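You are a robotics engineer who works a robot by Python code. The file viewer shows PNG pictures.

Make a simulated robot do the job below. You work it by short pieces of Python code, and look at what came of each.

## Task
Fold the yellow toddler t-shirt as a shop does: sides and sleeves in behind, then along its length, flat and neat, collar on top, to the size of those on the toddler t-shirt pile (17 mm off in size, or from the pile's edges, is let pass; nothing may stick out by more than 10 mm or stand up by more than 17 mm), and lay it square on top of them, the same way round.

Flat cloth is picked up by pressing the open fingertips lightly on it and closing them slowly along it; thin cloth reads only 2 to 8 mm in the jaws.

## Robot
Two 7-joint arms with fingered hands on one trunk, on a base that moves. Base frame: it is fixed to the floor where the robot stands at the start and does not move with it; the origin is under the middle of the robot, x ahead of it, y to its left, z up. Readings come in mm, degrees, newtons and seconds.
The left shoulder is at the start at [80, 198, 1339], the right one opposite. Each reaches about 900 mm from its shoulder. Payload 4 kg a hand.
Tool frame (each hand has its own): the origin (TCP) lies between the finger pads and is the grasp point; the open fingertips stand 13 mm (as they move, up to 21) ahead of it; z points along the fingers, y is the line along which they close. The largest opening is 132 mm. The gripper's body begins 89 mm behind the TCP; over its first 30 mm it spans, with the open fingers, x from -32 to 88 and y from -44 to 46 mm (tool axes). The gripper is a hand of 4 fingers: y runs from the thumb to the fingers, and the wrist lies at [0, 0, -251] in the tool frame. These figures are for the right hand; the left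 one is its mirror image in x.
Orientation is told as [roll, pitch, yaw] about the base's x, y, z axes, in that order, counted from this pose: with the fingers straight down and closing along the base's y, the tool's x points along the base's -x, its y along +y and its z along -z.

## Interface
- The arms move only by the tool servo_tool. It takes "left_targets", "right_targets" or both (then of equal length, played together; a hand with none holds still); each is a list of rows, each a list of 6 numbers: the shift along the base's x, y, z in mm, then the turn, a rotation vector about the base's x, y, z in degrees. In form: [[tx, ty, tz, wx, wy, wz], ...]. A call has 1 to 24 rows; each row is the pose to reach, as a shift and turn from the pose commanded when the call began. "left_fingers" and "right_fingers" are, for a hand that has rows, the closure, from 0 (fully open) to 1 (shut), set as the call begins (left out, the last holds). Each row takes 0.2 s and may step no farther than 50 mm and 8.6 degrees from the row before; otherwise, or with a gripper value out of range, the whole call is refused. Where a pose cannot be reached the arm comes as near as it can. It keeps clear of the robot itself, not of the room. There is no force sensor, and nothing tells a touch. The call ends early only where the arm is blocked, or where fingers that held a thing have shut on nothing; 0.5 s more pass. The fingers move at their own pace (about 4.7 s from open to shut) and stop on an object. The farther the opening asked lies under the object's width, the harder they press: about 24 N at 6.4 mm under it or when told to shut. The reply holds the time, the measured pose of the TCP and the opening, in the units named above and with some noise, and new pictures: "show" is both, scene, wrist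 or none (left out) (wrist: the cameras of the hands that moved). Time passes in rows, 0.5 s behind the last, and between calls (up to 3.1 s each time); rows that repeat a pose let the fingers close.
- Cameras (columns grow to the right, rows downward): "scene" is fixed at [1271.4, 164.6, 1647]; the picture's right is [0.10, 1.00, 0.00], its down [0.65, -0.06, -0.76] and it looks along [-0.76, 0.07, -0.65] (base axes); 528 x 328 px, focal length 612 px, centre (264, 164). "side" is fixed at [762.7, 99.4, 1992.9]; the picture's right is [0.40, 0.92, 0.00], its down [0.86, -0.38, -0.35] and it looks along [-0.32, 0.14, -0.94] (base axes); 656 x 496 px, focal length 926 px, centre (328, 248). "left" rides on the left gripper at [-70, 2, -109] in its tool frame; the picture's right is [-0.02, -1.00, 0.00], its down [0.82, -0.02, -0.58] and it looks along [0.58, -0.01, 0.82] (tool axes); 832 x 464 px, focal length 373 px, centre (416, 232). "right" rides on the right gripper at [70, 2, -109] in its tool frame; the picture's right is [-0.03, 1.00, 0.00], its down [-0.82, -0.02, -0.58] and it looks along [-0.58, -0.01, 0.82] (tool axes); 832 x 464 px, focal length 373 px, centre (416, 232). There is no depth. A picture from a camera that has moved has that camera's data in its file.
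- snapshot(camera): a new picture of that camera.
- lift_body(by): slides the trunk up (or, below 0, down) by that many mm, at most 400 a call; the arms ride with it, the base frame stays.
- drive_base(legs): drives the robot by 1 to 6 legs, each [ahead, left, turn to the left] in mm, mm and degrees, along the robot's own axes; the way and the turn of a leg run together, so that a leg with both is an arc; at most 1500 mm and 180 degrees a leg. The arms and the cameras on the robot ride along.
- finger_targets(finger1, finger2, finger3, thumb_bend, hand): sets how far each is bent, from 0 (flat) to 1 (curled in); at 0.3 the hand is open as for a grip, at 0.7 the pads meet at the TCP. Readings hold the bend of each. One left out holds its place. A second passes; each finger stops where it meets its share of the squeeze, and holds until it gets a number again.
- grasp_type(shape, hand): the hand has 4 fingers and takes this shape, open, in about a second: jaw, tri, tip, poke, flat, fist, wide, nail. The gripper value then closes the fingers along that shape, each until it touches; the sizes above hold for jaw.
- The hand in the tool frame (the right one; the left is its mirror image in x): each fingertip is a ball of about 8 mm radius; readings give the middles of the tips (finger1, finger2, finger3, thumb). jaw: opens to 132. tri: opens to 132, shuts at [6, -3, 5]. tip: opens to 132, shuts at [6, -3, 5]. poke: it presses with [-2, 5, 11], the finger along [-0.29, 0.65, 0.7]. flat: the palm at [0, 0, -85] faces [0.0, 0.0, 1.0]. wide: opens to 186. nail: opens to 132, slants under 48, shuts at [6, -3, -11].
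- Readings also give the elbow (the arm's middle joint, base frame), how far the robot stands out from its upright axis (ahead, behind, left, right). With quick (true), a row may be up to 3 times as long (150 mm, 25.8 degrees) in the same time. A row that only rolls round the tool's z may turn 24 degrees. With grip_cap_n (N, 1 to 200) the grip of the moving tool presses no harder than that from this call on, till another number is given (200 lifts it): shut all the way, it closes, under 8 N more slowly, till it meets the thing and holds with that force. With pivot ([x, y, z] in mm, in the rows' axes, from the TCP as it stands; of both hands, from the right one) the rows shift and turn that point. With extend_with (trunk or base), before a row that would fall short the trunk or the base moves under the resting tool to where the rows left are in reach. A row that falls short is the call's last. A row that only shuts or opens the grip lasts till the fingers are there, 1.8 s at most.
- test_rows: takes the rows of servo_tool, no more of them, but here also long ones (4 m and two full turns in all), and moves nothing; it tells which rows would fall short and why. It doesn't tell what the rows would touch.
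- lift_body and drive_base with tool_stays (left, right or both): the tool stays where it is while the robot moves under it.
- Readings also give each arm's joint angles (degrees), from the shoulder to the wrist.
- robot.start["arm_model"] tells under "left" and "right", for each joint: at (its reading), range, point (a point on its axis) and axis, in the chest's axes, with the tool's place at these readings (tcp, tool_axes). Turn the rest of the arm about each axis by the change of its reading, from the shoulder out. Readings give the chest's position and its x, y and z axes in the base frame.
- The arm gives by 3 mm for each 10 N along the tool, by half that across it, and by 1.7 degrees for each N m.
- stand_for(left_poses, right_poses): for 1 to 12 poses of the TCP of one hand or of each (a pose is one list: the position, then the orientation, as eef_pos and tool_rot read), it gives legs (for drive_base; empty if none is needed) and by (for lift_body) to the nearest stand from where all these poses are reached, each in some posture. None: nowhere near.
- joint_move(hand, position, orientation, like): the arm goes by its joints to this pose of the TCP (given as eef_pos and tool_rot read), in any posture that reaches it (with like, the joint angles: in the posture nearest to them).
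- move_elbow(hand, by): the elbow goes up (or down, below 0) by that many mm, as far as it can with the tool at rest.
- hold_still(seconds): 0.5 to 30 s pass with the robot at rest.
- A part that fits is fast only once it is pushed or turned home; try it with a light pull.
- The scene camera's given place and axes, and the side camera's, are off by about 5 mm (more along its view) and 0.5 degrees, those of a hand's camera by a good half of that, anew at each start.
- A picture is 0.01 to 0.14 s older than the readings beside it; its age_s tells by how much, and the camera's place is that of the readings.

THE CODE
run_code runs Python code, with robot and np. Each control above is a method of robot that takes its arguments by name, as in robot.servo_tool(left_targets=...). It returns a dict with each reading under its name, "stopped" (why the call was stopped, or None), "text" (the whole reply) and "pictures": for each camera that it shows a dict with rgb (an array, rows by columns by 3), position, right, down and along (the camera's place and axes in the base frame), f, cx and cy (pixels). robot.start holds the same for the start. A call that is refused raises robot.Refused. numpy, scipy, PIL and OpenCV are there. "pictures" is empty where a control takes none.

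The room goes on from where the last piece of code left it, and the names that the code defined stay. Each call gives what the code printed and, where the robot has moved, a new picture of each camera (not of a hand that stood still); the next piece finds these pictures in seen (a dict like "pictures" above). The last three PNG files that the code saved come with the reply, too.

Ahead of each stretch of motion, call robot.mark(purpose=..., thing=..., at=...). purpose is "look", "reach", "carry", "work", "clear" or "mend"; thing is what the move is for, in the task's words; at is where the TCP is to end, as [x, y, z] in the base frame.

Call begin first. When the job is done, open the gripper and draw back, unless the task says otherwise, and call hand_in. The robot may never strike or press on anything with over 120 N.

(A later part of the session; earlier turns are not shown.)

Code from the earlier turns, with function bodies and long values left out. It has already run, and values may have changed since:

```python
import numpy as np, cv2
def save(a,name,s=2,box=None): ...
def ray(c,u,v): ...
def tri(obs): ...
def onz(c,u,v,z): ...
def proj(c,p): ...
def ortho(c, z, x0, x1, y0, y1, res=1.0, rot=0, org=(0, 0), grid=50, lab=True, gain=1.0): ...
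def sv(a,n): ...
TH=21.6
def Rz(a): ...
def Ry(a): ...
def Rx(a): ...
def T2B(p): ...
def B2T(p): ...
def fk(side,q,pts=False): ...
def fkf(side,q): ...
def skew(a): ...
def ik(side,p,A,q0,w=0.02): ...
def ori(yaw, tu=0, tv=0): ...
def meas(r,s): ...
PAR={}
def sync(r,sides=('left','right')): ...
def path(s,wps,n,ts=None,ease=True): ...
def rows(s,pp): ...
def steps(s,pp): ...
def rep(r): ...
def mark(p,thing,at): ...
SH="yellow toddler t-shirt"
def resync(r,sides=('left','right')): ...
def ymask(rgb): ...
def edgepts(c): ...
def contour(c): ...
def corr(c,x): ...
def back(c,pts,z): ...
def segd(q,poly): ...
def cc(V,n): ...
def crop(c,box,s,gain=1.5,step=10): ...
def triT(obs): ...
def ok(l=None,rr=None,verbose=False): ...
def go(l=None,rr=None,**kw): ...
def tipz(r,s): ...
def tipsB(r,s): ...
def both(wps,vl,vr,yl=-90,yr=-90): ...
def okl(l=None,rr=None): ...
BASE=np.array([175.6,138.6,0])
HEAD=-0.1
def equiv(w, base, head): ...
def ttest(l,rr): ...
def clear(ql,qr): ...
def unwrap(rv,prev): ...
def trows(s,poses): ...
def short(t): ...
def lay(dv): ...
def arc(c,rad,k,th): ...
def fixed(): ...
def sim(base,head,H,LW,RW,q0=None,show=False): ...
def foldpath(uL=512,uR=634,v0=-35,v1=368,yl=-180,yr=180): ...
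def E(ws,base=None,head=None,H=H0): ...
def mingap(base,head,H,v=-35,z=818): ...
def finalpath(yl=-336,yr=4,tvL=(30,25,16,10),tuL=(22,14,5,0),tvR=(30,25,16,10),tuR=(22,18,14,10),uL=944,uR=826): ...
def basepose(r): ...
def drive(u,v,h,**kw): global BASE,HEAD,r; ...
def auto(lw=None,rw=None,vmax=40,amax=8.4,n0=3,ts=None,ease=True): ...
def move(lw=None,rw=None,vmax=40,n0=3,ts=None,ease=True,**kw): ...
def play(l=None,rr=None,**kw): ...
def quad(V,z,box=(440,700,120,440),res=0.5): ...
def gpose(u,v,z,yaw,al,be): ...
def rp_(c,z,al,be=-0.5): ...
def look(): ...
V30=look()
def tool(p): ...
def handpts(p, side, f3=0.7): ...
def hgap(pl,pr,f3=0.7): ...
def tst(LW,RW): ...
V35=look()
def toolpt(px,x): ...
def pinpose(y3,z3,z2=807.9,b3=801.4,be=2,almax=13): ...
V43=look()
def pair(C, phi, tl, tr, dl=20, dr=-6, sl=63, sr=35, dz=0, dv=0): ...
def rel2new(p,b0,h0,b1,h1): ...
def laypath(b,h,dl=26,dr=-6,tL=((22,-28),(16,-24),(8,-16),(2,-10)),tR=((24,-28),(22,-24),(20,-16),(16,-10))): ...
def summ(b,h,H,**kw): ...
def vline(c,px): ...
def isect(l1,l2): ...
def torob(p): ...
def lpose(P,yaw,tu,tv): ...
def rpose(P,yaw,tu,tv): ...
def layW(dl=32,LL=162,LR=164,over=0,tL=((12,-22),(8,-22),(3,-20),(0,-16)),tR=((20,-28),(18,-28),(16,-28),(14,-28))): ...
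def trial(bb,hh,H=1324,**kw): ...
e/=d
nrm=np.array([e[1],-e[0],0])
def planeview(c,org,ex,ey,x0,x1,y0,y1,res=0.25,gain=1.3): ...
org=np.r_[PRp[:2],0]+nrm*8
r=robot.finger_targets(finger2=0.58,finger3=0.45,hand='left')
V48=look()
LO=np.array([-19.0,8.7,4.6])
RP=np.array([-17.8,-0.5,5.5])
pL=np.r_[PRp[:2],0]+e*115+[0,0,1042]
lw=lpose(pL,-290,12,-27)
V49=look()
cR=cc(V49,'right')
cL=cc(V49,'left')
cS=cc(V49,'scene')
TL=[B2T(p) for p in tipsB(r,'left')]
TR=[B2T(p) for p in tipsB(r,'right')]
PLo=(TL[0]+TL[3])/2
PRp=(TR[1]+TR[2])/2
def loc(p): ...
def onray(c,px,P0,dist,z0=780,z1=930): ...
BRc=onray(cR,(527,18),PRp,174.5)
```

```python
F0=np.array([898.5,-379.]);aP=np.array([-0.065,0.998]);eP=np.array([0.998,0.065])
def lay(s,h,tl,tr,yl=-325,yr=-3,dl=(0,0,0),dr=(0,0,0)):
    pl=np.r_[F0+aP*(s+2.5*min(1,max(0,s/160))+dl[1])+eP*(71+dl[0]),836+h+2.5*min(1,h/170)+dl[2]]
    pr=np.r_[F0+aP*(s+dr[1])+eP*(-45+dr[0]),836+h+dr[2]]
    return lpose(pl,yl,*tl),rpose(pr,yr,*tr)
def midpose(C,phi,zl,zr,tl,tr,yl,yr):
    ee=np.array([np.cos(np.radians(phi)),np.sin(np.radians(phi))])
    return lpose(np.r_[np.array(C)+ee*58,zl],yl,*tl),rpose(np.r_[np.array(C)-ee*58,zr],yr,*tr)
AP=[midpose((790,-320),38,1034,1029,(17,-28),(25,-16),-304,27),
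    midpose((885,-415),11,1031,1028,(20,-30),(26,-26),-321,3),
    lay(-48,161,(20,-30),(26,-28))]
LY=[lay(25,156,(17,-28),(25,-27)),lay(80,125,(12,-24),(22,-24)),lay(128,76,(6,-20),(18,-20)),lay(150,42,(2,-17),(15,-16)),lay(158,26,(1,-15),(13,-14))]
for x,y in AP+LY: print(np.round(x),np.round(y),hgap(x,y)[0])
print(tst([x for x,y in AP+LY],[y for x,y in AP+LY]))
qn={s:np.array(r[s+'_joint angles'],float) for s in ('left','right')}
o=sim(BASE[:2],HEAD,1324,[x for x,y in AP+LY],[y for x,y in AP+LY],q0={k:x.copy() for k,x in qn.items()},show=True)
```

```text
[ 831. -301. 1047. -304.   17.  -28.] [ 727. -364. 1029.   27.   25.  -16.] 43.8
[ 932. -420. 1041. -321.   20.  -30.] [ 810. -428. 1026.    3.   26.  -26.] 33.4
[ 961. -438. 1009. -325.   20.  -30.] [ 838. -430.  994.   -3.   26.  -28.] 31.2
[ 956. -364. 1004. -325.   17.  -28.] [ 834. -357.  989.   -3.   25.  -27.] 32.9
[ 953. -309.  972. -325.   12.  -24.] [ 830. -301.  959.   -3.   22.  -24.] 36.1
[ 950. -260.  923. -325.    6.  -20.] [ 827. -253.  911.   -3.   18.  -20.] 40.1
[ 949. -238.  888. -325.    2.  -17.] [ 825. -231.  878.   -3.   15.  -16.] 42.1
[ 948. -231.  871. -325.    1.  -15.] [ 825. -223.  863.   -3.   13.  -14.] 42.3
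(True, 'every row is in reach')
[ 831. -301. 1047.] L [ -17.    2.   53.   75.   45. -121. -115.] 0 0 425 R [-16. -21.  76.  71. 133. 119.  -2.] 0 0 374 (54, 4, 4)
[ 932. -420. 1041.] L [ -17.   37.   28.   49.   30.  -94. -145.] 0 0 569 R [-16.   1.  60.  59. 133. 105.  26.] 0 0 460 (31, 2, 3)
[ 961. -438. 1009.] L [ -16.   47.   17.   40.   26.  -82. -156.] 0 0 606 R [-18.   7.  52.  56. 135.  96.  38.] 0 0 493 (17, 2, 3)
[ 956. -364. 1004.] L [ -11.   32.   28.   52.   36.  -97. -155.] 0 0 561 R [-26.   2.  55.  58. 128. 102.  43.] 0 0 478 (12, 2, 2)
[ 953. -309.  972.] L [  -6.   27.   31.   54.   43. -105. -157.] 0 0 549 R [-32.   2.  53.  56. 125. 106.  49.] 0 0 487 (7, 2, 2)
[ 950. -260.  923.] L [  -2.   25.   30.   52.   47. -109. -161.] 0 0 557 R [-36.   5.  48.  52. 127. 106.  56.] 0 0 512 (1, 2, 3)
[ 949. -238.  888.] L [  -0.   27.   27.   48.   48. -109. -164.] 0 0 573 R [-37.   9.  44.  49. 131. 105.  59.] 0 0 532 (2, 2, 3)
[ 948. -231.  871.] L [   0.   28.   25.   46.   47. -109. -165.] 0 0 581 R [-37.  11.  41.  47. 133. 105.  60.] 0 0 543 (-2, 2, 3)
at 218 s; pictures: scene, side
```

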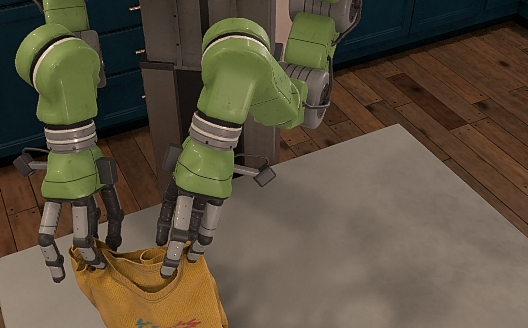

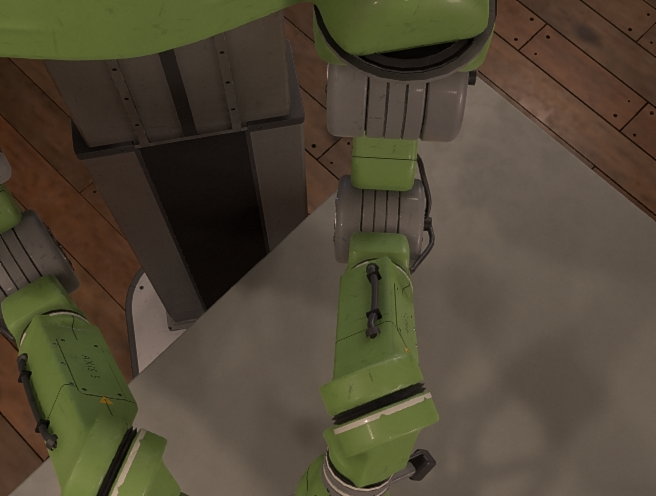

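```python
mark('carry',SH,AP[-1][1][:3])
move([x for x,y in AP],[y for x,y in AP],n0=18,ts=[0.42,0.8,1.0])
V50=look()
cR=cc(V50,'right');cL=cc(V50,'left')
print(r['right_fingertips'],r['left_fingertips'])
```

```text
Traceback (most recent call last):
  File "code132", line 2, in <module>
    move([x for x,y in AP],[y for x,y in AP],n0=18,ts=[0.42,0.8,1.0])
    ~~~~^^^^^^^^^^^^^^^^^^^^^^^^^^^^^^^^^^^^^^^^^^^^^^^^^^^^^^^^^^^^^
  File "code45", line 8, in move
    lp,rp=auto(lw,rw,vmax,8.4,n0,ts,ease);n=len(lp if lp is not None else rp);print('rows',n)
          ~~~~^^^^^^^^^^^^^^^^^^^^^^^^^^^
  File "code45", line 4, in auto
    lp=path('left',lw,n,ts,ease) if lw is not None else None;rp=path('right',rw,n,ts,ease) if rw is not None else None
       ~~~~^^^^^^^^^^^^^^^^^^^^^
  File "code7", line 23, in path
    return PchipInterpolator(ts,W)(x) if len(W)>2 else W[0]+np.outer(x,W[1]-W[0])
           ~~~~~~~~~~~~~~~~~^^^^^^
ValueError: The length of `y` along `axis`=0 doesn't match the length of `x`
at 218 s; pictures: none, as the robot has not moved
```

```python
move([x for x,y in AP],[y for x,y in AP],n0=18,ts=[0,0.42,0.8,1.0])
V50=look()
cR=cc(V50,'right');cL=cc(V50,'left')
print(r['right_fingertips'],r['left_fingertips'])
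```

```text
rows 18
t 221.6 stopped None chest z 1320.7
left [ 961.6 -438.5 1008.6] err [ 0.6 -0.9 -0.4] aerr [-0.1  0.1  0.1] open 2.1 q [ -16.   45.   21.   40.   26.  -83. -155.]
   tips y [ 15.6  30.5 -49.4   0.2] z [5.5 5.1 4.9 4. ] lowest [ 986.3  979.6 1026.1  996.3] bend [0.65, 0.57, 0.45, 0.7]
right [ 838.4 -430.9  992.9] err [ 0.  -1.  -0.9] aerr [-0.1  0.2  0.2] open 45.8 q [-18.   7.  49.  60. 133.  99.  36.]
   tips y [ 11.9   9.2  -8.5 -48.5] z [5.5 5.  5.8 4.8] lowest [967.7 984.1 991.6 995.6] bend [0.68, 0.69, 0.69, 0.46]
[[18.4, 11.9, 5.5], [-17.8, 9.2, 5.0], [-18.3, -8.5, 5.8], [17.9, -48.5, 4.8]] [[-17.5, 15.6, 5.5], [17.4, 30.5, 5.1], [17.1, -49.4, 4.9], [-19.8, 0.2, 4.0]]
at 222 s; pictures: scene, right, left, side
```

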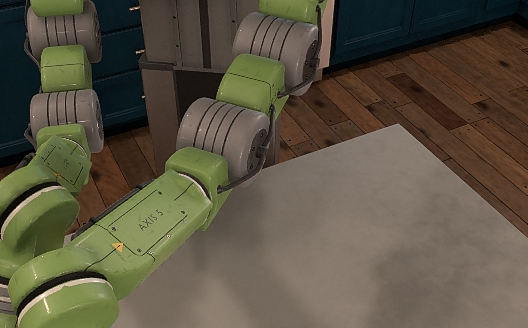

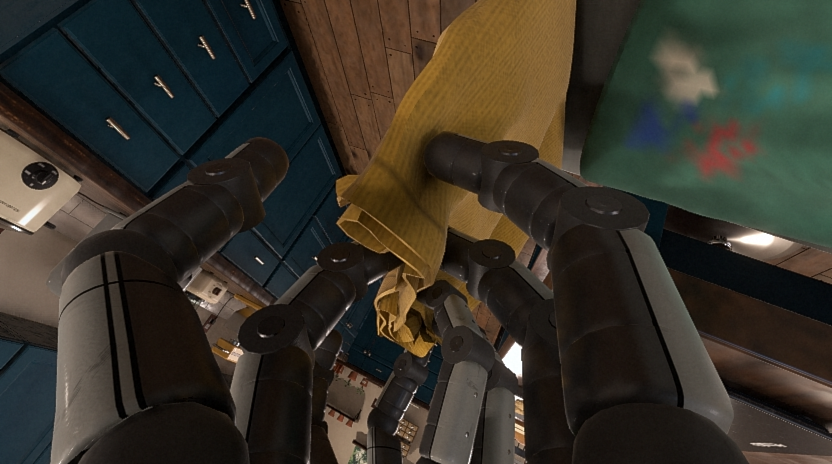

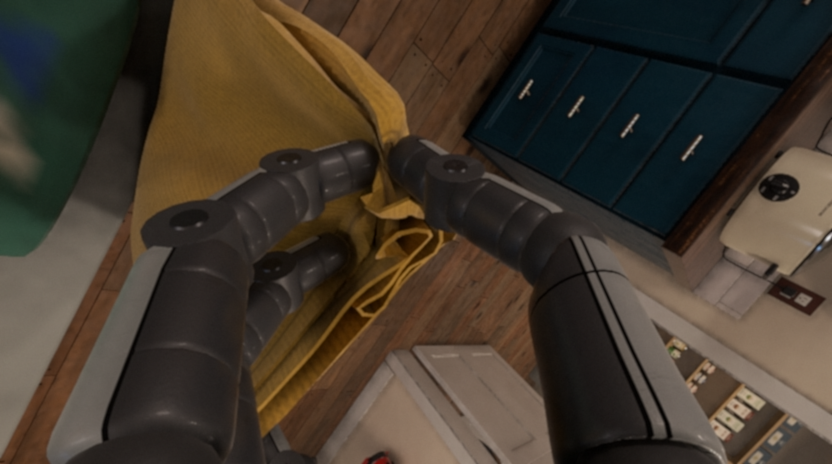

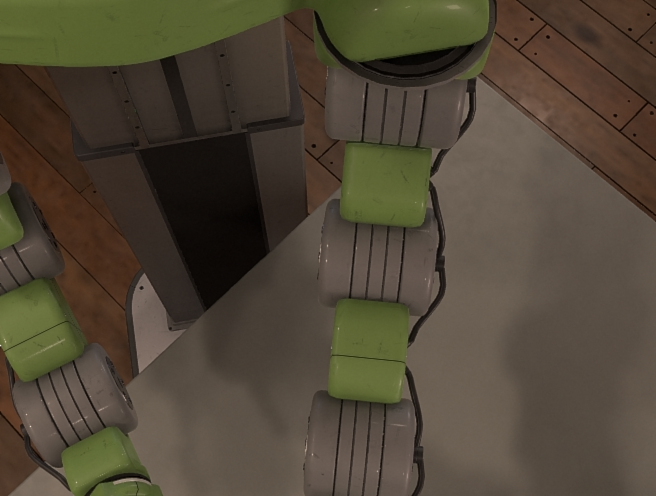

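```python
sv(crop(cL,(240,0,520,340),4,gain=2.4,step=20),'a.png')
sv(crop(cR,(300,100,540,400),4,gain=2.4,step=20),'b.png')
```

```text
at 222 s; pictures: a.png, b.png
```

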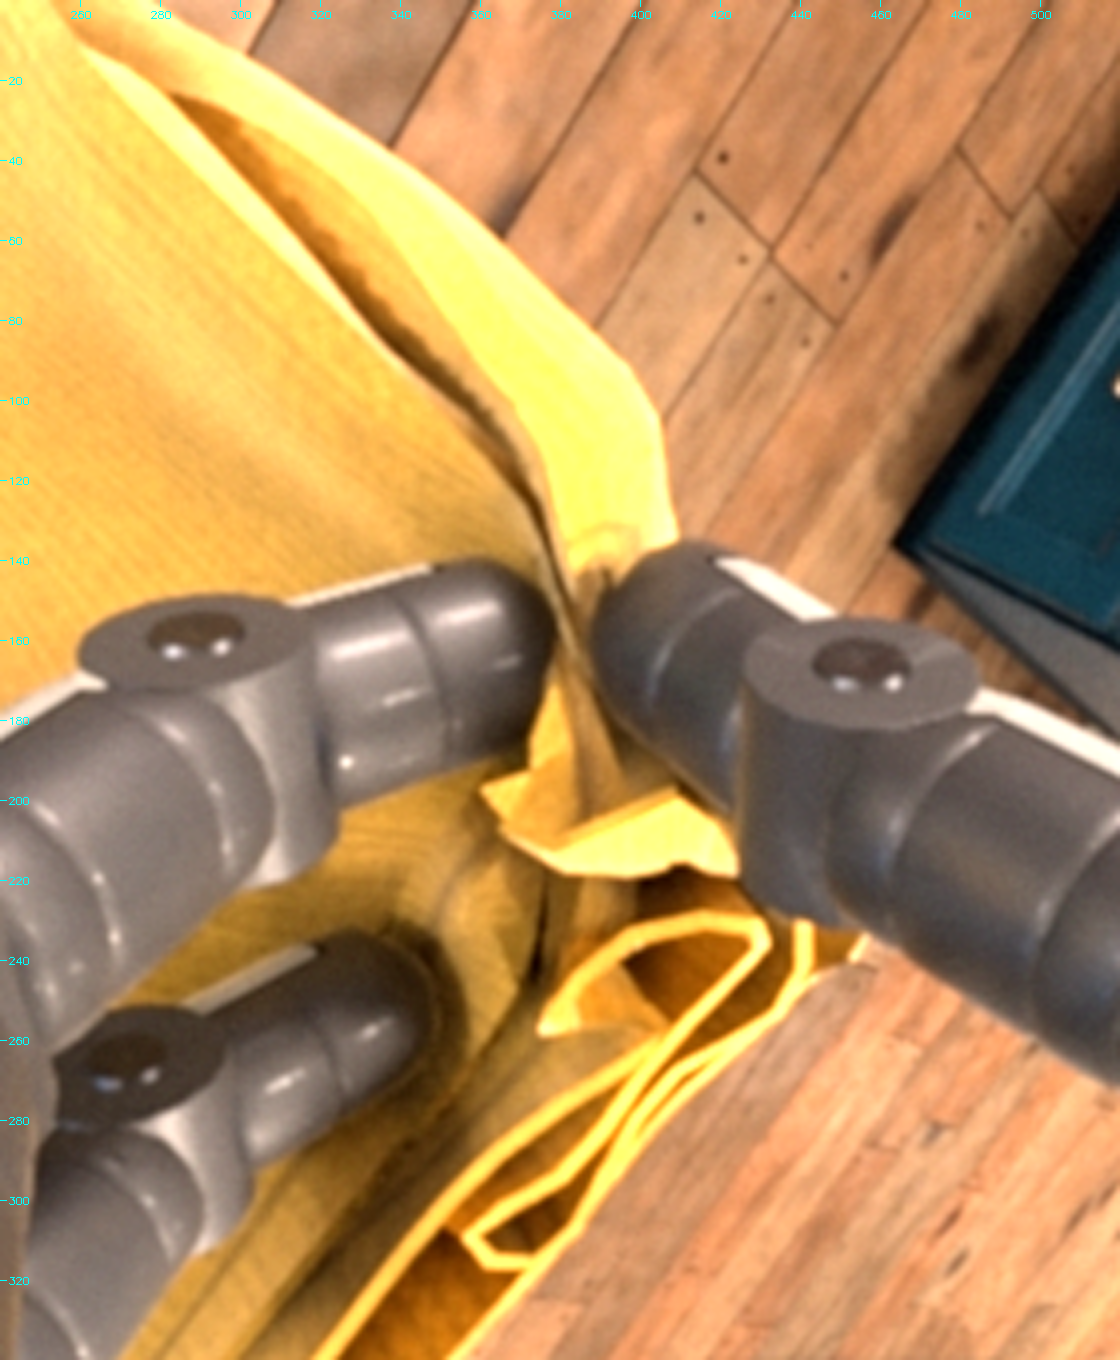

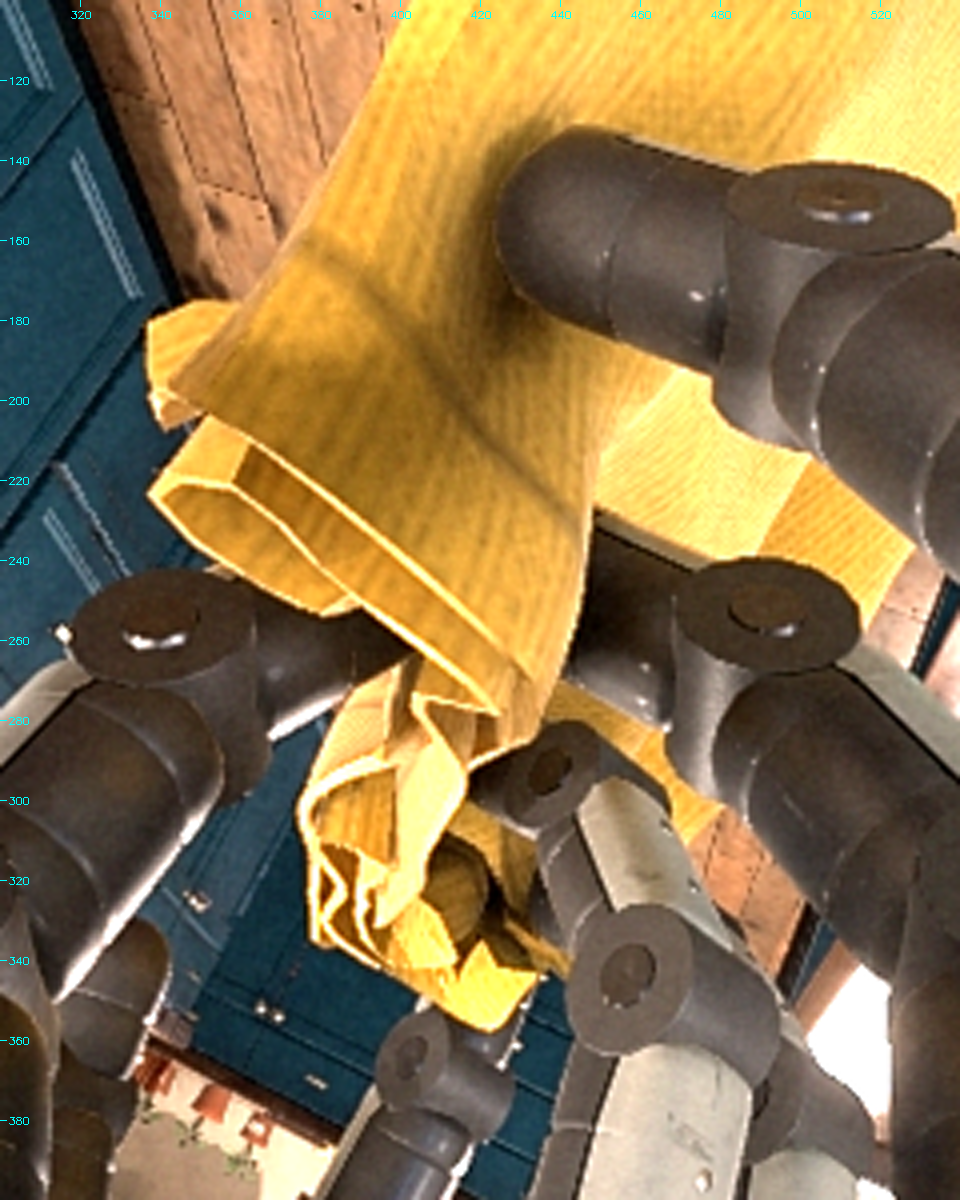

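```python
import inspect
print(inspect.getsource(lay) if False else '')
V=look()
for n in ['left','right','scene','side']:
    pass
print(PAR)
print(LY)
print(r['text'][:1500])
sv(V['left']['rgb'],'a.png') if isinstance(V,dict) and 'left' in V else print(type(V))
sv(V['right']['rgb'],'b.png')
```

```text
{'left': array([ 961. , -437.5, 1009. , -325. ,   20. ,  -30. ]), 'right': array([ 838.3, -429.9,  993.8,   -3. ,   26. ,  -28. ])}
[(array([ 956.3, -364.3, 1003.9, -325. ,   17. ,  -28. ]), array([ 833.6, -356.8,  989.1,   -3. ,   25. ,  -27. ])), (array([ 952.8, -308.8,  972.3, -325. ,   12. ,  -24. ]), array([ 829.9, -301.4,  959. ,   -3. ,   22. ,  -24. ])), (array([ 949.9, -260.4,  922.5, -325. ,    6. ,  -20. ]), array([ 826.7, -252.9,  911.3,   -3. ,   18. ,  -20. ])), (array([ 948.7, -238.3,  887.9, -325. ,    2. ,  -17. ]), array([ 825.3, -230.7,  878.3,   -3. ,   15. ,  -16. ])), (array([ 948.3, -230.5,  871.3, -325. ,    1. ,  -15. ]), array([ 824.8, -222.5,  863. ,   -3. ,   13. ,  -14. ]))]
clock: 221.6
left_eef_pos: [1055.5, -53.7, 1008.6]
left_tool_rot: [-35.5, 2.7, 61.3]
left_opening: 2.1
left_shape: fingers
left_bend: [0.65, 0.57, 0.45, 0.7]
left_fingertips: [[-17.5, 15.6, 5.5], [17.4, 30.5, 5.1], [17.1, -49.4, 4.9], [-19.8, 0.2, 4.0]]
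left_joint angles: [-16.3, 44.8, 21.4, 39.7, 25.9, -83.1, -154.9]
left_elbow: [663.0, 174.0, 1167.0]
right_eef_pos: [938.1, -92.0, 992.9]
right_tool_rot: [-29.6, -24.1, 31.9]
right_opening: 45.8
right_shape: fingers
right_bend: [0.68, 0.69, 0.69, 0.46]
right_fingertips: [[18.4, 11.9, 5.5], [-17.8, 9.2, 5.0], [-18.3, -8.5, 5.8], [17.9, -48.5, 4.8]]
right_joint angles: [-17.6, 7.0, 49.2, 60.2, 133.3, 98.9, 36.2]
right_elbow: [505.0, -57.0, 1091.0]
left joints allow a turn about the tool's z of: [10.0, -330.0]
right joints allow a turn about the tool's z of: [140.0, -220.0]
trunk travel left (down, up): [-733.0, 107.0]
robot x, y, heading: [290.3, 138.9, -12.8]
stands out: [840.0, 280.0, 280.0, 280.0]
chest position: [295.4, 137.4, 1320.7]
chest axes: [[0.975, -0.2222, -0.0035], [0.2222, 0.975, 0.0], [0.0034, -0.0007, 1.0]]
at 223 s; pictures: a.png, b.png
```

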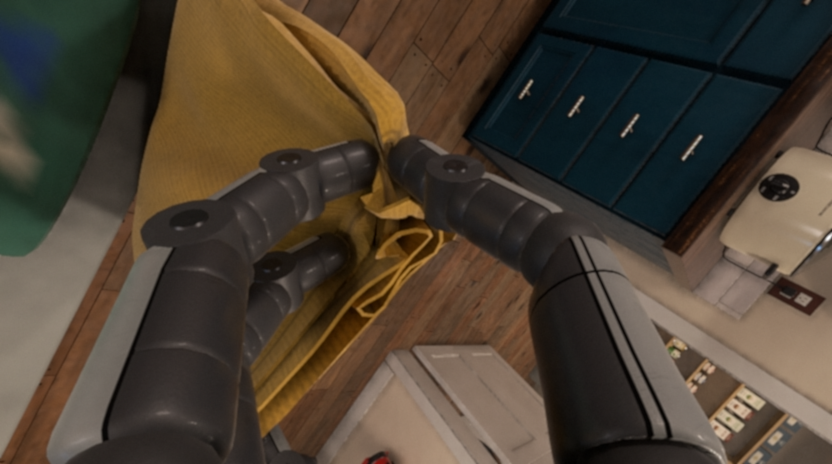

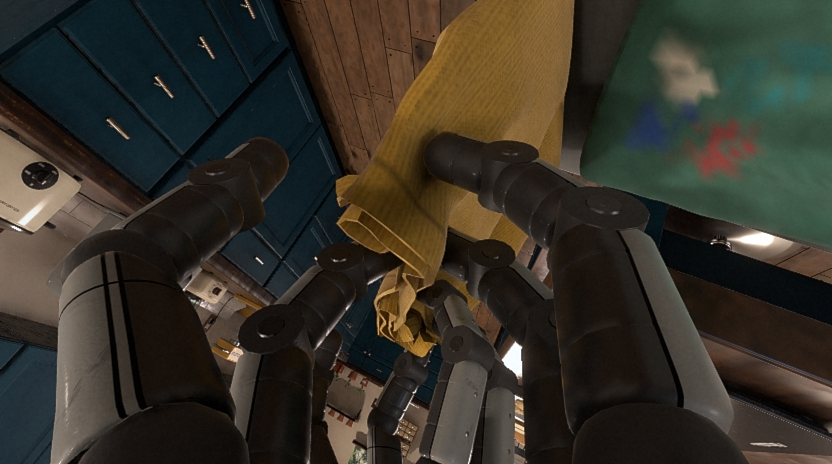

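```python
mark('carry',SH,LY[-1][1][:3])
move([x for x,y in LY[:3]],[y for x,y in LY[:3]],n0=14)
V51=look()
print(r['text'][:700])
sv(V51['left']['rgb'],'a.png'); sv(V51['right']['rgb'],'b.png')
```

```text
rows 14
t 225.9 stopped None chest z 1320.1
left [ 950.5 -260.5  921.9] err [ 0.6 -0.1 -0.6] aerr [-0.1 -0.  -0.2] open 2.1 q [  -2.   23.   33.   52.   48. -110. -160.]
   tips y [ 16.5  30.5 -49.4  -0.2] z [4.8 5.1 4.9 4.1] lowest [901.8 900.9 928.  907.7] bend [0.65, 0.57, 0.45, 0.7]
right [ 827.7 -253.   910.7] err [ 1.  -0.  -0.6] aerr [0.  0.1 0. ] open 45.8 q [-36.   5.  48.  54. 126. 108.  54.]
   tips y [ 11.9   9.2  -8.5 -48.5] z [5.5 5.  5.8 4.8] lowest [888.3 900.7 905.9 908.7] bend [0.68, 0.69, 0.69, 0.46]
clock: 225.9
left_eef_pos: [979.7, 107.7, 921.9]
left_tool_rot: [-19.9, 6.7, 56.3]
left_opening: 2.1
left_shape: fingers
left_bend: [0.65, 0.57, 0.45, 0.7]
left_fingertips: [[-17.4, 16.5, 4.8], [17.4, 30.5, 5.1], [17.1, -49.4, 4.9], [-20.6, -0.2, 4.1]]
left_joint angles: [-2.1, 22.7, 32.7, 52.3, 48.0, -110.3, -160.0]
left_elbow: [629.0, 256.0, 1100.0]
right_eef_pos: [862.7, 69.5, 910.7]
right_tool_rot: [-20.0, -17.8, 25.0]
right_opening: 45.8
right_shape: fingers
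right_bend: [0.68, 0.69, 0.69, 0.46]
right_fingertips: [[18.4, 11.9, 5.5], [-17.8, 9.2, 5.0], [-18.3, -8.5, 5.8], [17.9, -48.5, 4.8]]
right_joint angles: [-36.4, 4.7, 48.5, 54.1, 125.9, 107.9, 54.5]
right_elbow: [480.0, -4.0, 1081.0
at 227 s; pictures: scene, right, left, side, a.png, b.png
```

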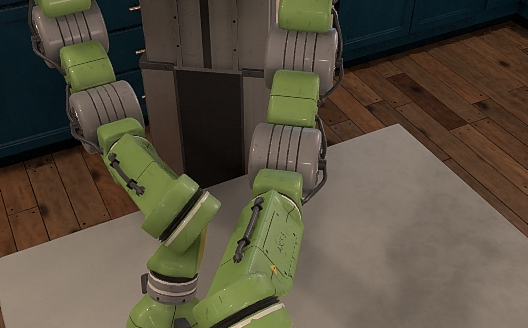

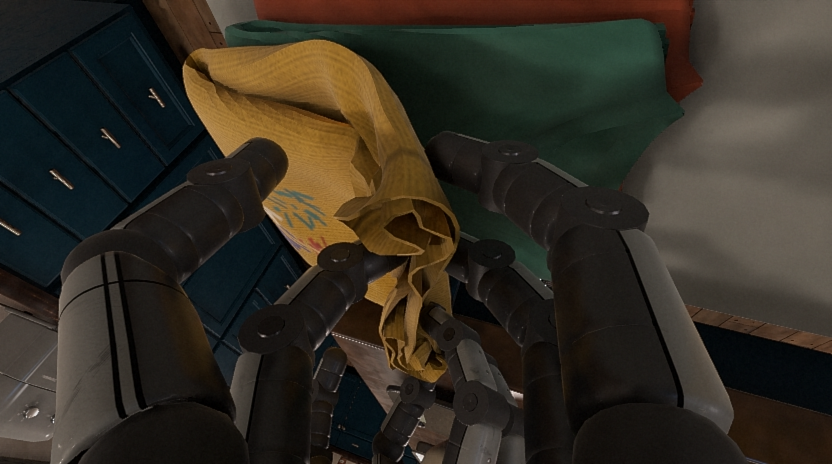

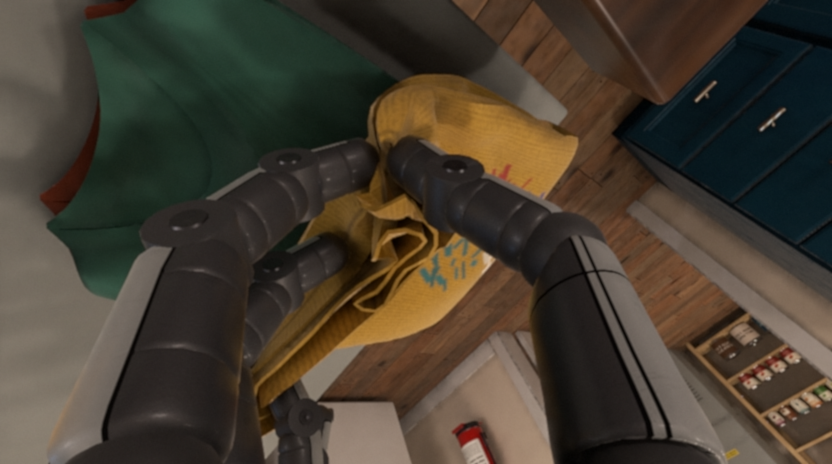

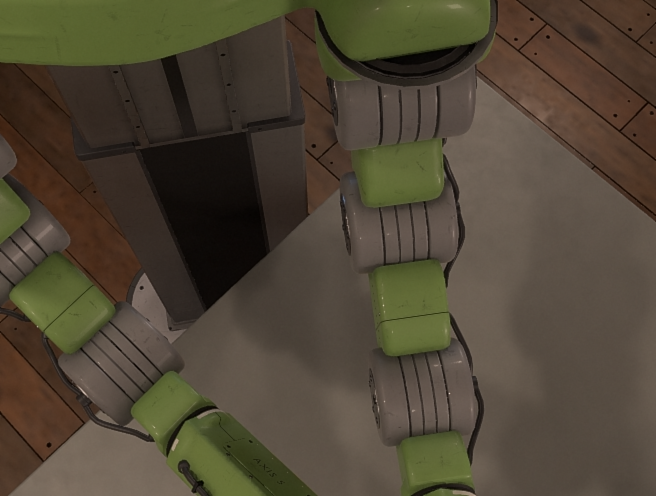

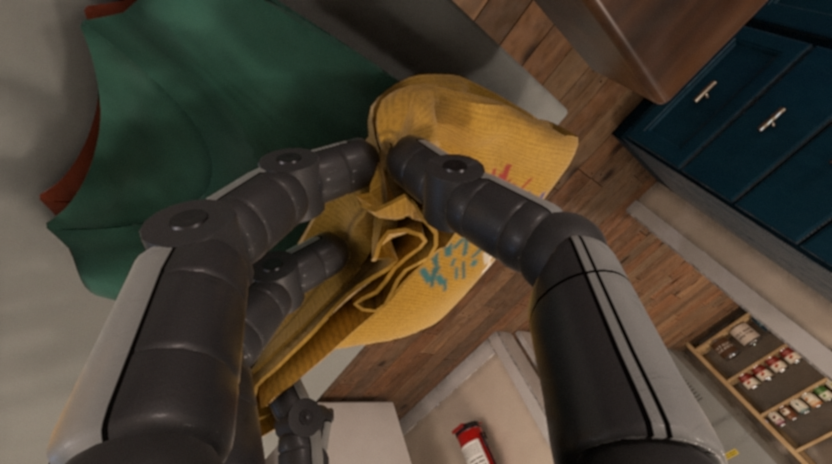

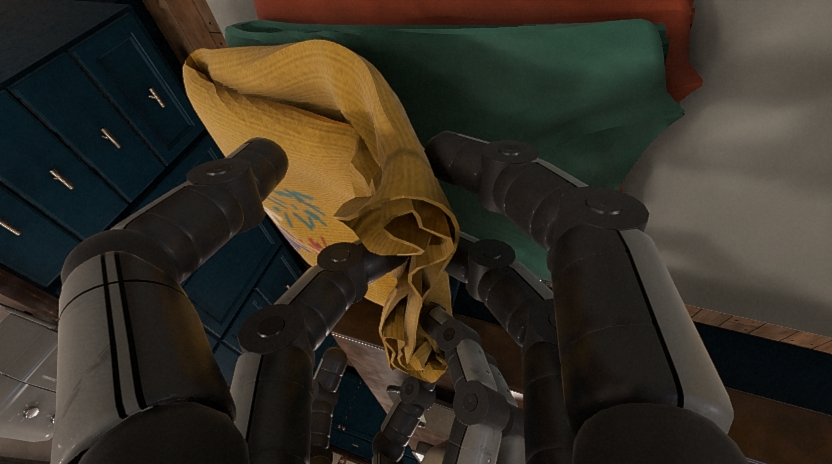

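```python
a=ortho(cc(V51,'right'),840,760,1040,-450,-130,res=0.5,rot=TH,grid=20)
b=ortho(cc(V51,'left'),840,760,1040,-450,-130,res=0.5,rot=TH,grid=20)
sv(a,'a.png'); sv(b,'b.png')
```

```text
at 227 s; pictures: a.png, b.png
```

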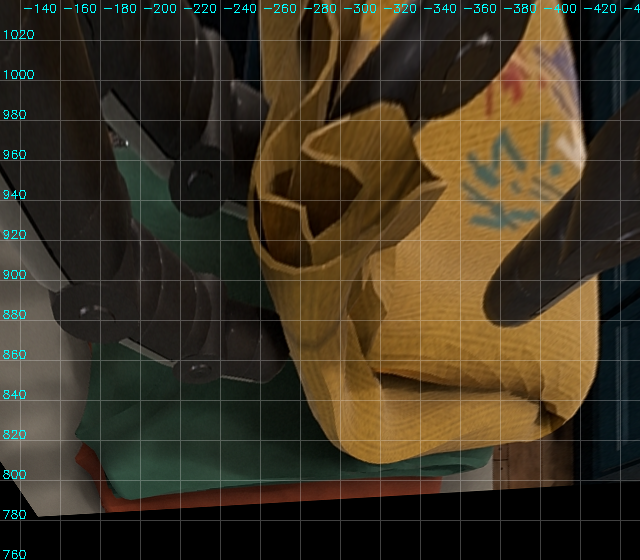

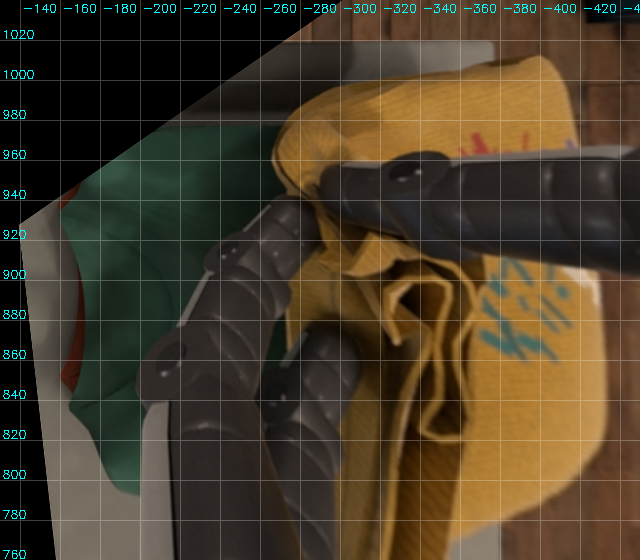

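```python
cl=cc(V51,'left'); cr=cc(V51,'right')
print(B2T(cl['position']),B2T(cr['position']))
sv(crop(cl,(340,50,620,360),3,step=20),'a.png')
sv(crop(cr,(160,10,480,320),3,step=20),'b.png')
for z in (836,842,848,854,860):
    print(z,back(cl,[(577,140),(440,75),(395,88)],z).round(0).tolist(),back(cr,[(186,62),(200,50),(320,41),(226,40)],z).round(0).tolist())
```

```text
[ 999.4 -186.3 1016.5] [ 727.1 -220.8  985.5]
836 [[1011.0, -405.0, 836.0], [991.0, -290.0, 836.0], [973.0, -273.0, 836.0]] [[832.0, -417.0, 836.0], [823.0, -401.0, 836.0], [811.0, -324.0, 836.0], [816.0, -380.0, 836.0]]
842 [[1011.0, -398.0, 842.0], [991.0, -286.0, 842.0], [974.0, -270.0, 842.0]] [[827.0, -409.0, 842.0], [819.0, -394.0, 842.0], [808.0, -320.0, 842.0], [812.0, -373.0, 842.0]]
848 [[1011.0, -391.0, 848.0], [991.0, -283.0, 848.0], [975.0, -267.0, 848.0]] [[823.0, -401.0, 848.0], [815.0, -387.0, 848.0], [805.0, -316.0, 848.0], [809.0, -367.0, 848.0]]
854 [[1010.0, -384.0, 854.0], [992.0, -279.0, 854.0], [976.0, -264.0, 854.0]] [[819.0, -393.0, 854.0], [812.0, -379.0, 854.0], [801.0, -312.0, 854.0], [805.0, -361.0, 854.0]]
860 [[1010.0, -376.0, 860.0], [992.0, -276.0, 860.0], [977.0, -261.0, 860.0]] [[815.0, -385.0, 860.0], [808.0, -372.0, 860.0], [798.0, -307.0, 860.0], [802.0, -354.0, 860.0]]
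at 227 s; pictures: a.png, b.png
```

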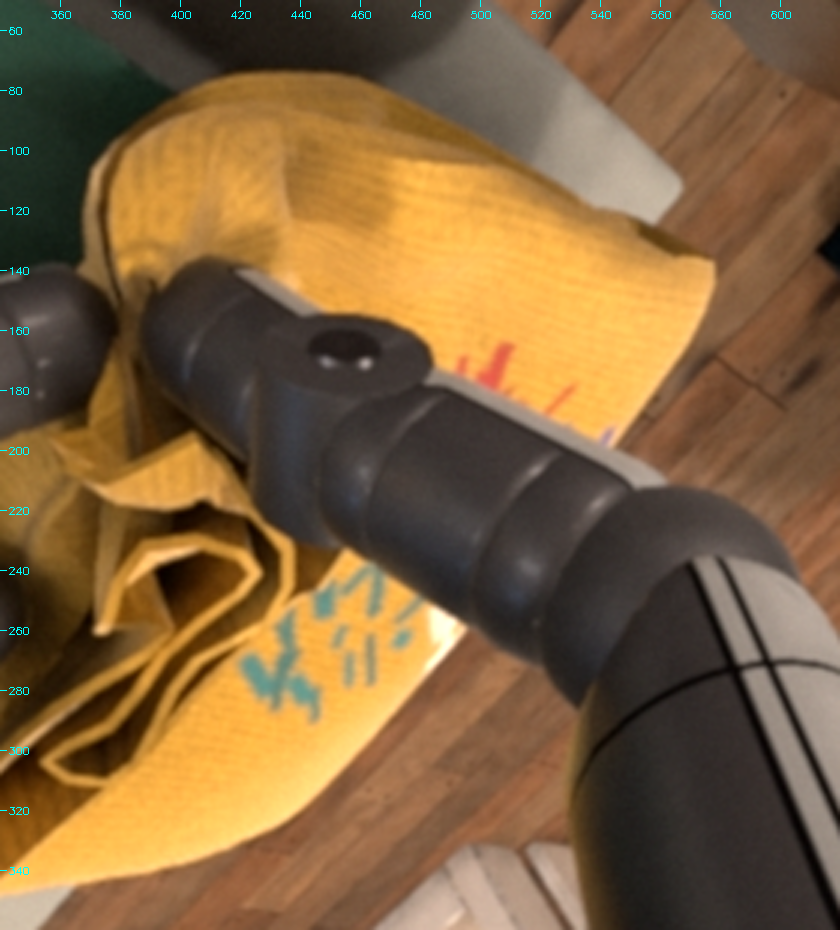

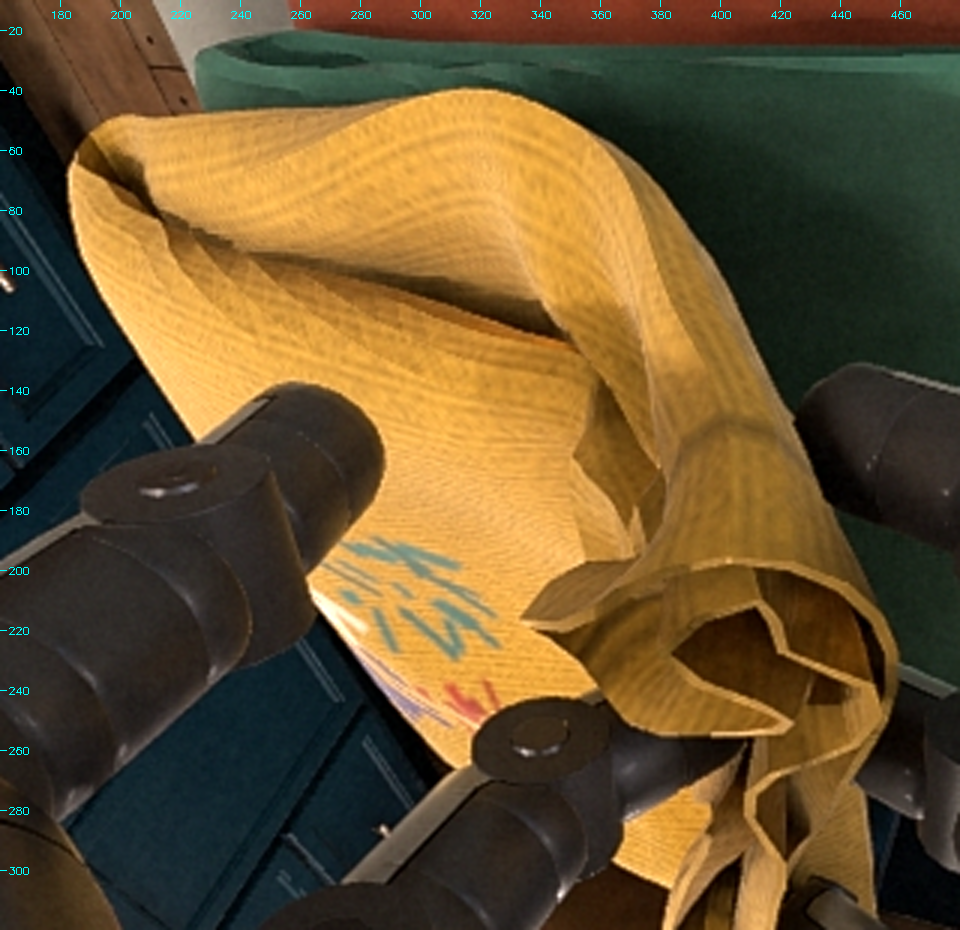

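```python
names=sorted([k for k in globals() if k.startswith('V') and k[1:].isdigit()],key=lambda s:int(s[1:]))
for k in names[-22:]:
    V=globals()[k]
    try:
        print(k,[ (n,B2T(np.array(V[n]['position'])).round(0).tolist()) for n in ('left','right') if n in V])
    except Exception as e: print(k,'?',e)
import inspect
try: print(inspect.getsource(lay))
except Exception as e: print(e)
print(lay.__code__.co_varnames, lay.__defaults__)
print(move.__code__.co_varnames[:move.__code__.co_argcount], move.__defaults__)
print(LO,RP)
```

```text
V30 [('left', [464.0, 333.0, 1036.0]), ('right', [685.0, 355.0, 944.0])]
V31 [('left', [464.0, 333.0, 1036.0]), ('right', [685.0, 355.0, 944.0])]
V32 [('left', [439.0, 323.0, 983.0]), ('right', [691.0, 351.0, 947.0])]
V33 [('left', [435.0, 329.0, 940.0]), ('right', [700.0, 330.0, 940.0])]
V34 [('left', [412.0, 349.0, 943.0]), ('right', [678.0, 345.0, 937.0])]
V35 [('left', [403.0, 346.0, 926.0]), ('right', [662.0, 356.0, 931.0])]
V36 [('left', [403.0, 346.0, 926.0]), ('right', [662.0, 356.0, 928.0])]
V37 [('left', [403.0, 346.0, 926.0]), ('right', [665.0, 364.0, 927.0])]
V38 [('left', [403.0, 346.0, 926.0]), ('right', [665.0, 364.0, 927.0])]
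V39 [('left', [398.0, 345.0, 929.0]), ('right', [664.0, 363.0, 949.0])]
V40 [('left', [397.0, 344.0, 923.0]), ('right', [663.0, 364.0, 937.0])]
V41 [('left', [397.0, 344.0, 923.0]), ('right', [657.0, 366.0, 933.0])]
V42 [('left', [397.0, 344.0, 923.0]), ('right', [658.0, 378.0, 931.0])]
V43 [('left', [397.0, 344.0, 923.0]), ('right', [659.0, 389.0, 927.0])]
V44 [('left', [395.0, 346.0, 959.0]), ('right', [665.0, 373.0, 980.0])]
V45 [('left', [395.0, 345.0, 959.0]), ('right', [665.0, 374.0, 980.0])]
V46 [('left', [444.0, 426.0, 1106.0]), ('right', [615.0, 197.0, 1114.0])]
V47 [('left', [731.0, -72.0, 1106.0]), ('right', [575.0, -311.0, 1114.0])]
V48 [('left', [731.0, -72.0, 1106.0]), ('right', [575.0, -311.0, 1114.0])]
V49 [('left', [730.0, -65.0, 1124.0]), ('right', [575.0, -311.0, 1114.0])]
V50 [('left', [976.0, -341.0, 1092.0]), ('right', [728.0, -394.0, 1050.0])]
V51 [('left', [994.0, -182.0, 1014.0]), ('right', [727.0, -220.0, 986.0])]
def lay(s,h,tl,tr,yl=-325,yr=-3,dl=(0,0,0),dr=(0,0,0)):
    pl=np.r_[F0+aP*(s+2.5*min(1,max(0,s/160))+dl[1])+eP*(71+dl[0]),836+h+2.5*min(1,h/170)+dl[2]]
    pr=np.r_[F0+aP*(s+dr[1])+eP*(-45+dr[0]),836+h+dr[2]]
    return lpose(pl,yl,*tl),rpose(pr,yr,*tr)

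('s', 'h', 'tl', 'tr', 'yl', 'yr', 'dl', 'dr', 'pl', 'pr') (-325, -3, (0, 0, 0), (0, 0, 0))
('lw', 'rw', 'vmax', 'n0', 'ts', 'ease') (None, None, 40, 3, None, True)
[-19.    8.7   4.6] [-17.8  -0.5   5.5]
at 227 s; pictures: none, as the robot has not moved
```

```python
for k in ['V27','V28','V29','V30']:
    V=globals().get(k)
    if V: print(k,list(V.keys()))
a=ortho(cc(V30,'side'),812,400,700,230,540,res=0.5,rot=TH,grid=20)
b=ortho(cc(V30,'scene'),812,400,700,230,540,res=0.5,rot=TH,grid=20)
sv(np.hstack([np.array(a),np.array(b)]),'a.png')
a=ortho(cc(V30,'left'),812,400,700,230,540,res=0.5,rot=TH,grid=20)
b=ortho(cc(V30,'right'),812,400,700,230,540,res=0.5,rot=TH,grid=20)
sv(np.hstack([np.array(a),np.array(b)]),'b.png')
```

```text
V27 ['side', 'scene', 'left', 'right']
V28 ['side', 'scene', 'left', 'right']
V29 ['side', 'scene', 'left', 'right']
V30 ['side', 'scene', 'left', 'right']
at 227 s; pictures: a.png, b.png
```

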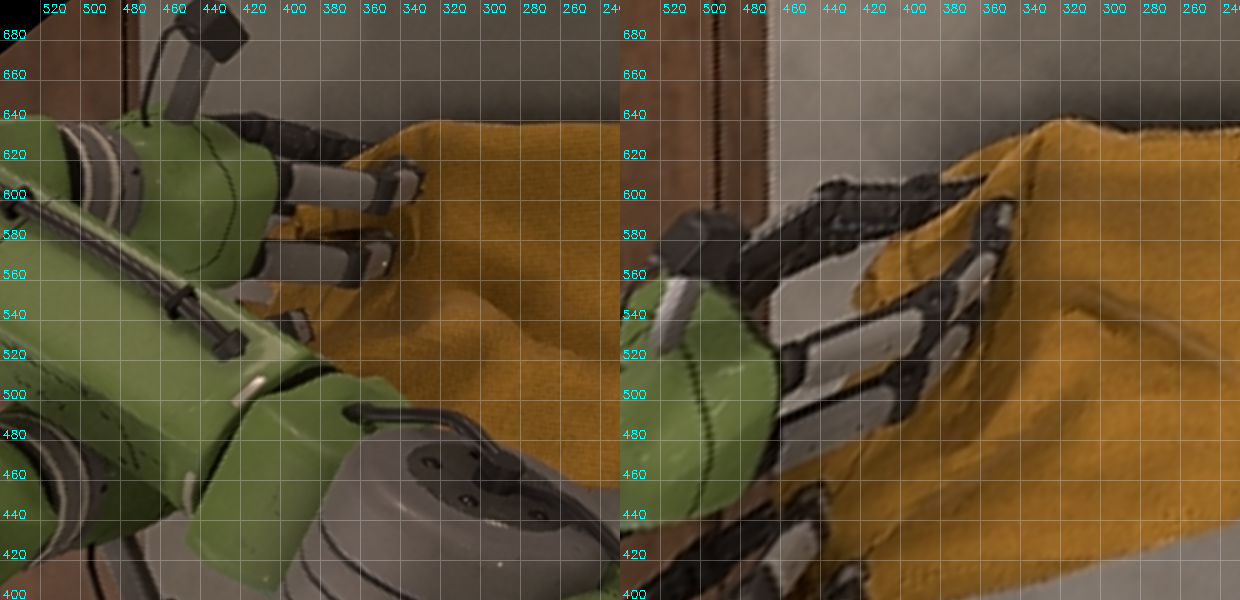

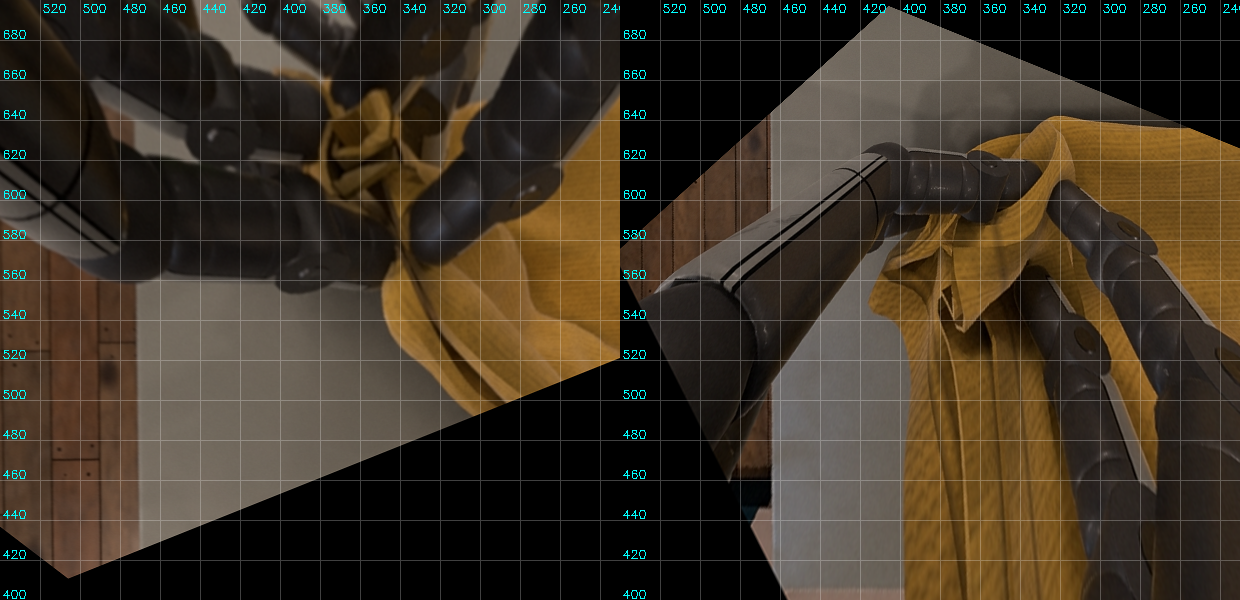

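```python
a=ortho(cc(V35,'side'),812,380,660,140,440,res=0.5,rot=TH,grid=20)
b=ortho(cc(V35,'scene'),812,380,660,140,440,res=0.5,rot=TH,grid=20)
sv(np.hstack([np.array(a),np.array(b)]),'a.png')
a=ortho(cc(V43,'side'),812,380,660,140,440,res=0.5,rot=TH,grid=20)
b=ortho(cc(V43,'scene'),812,380,660,140,440,res=0.5,rot=TH,grid=20)
sv(np.hstack([np.array(a),np.array(b)]),'b.png')
sv(np.vstack([V50['left']['rgb'],V50['right']['rgb']]),'c.png')
```

```text
at 227 s; pictures: a.png, b.png, c.png
```

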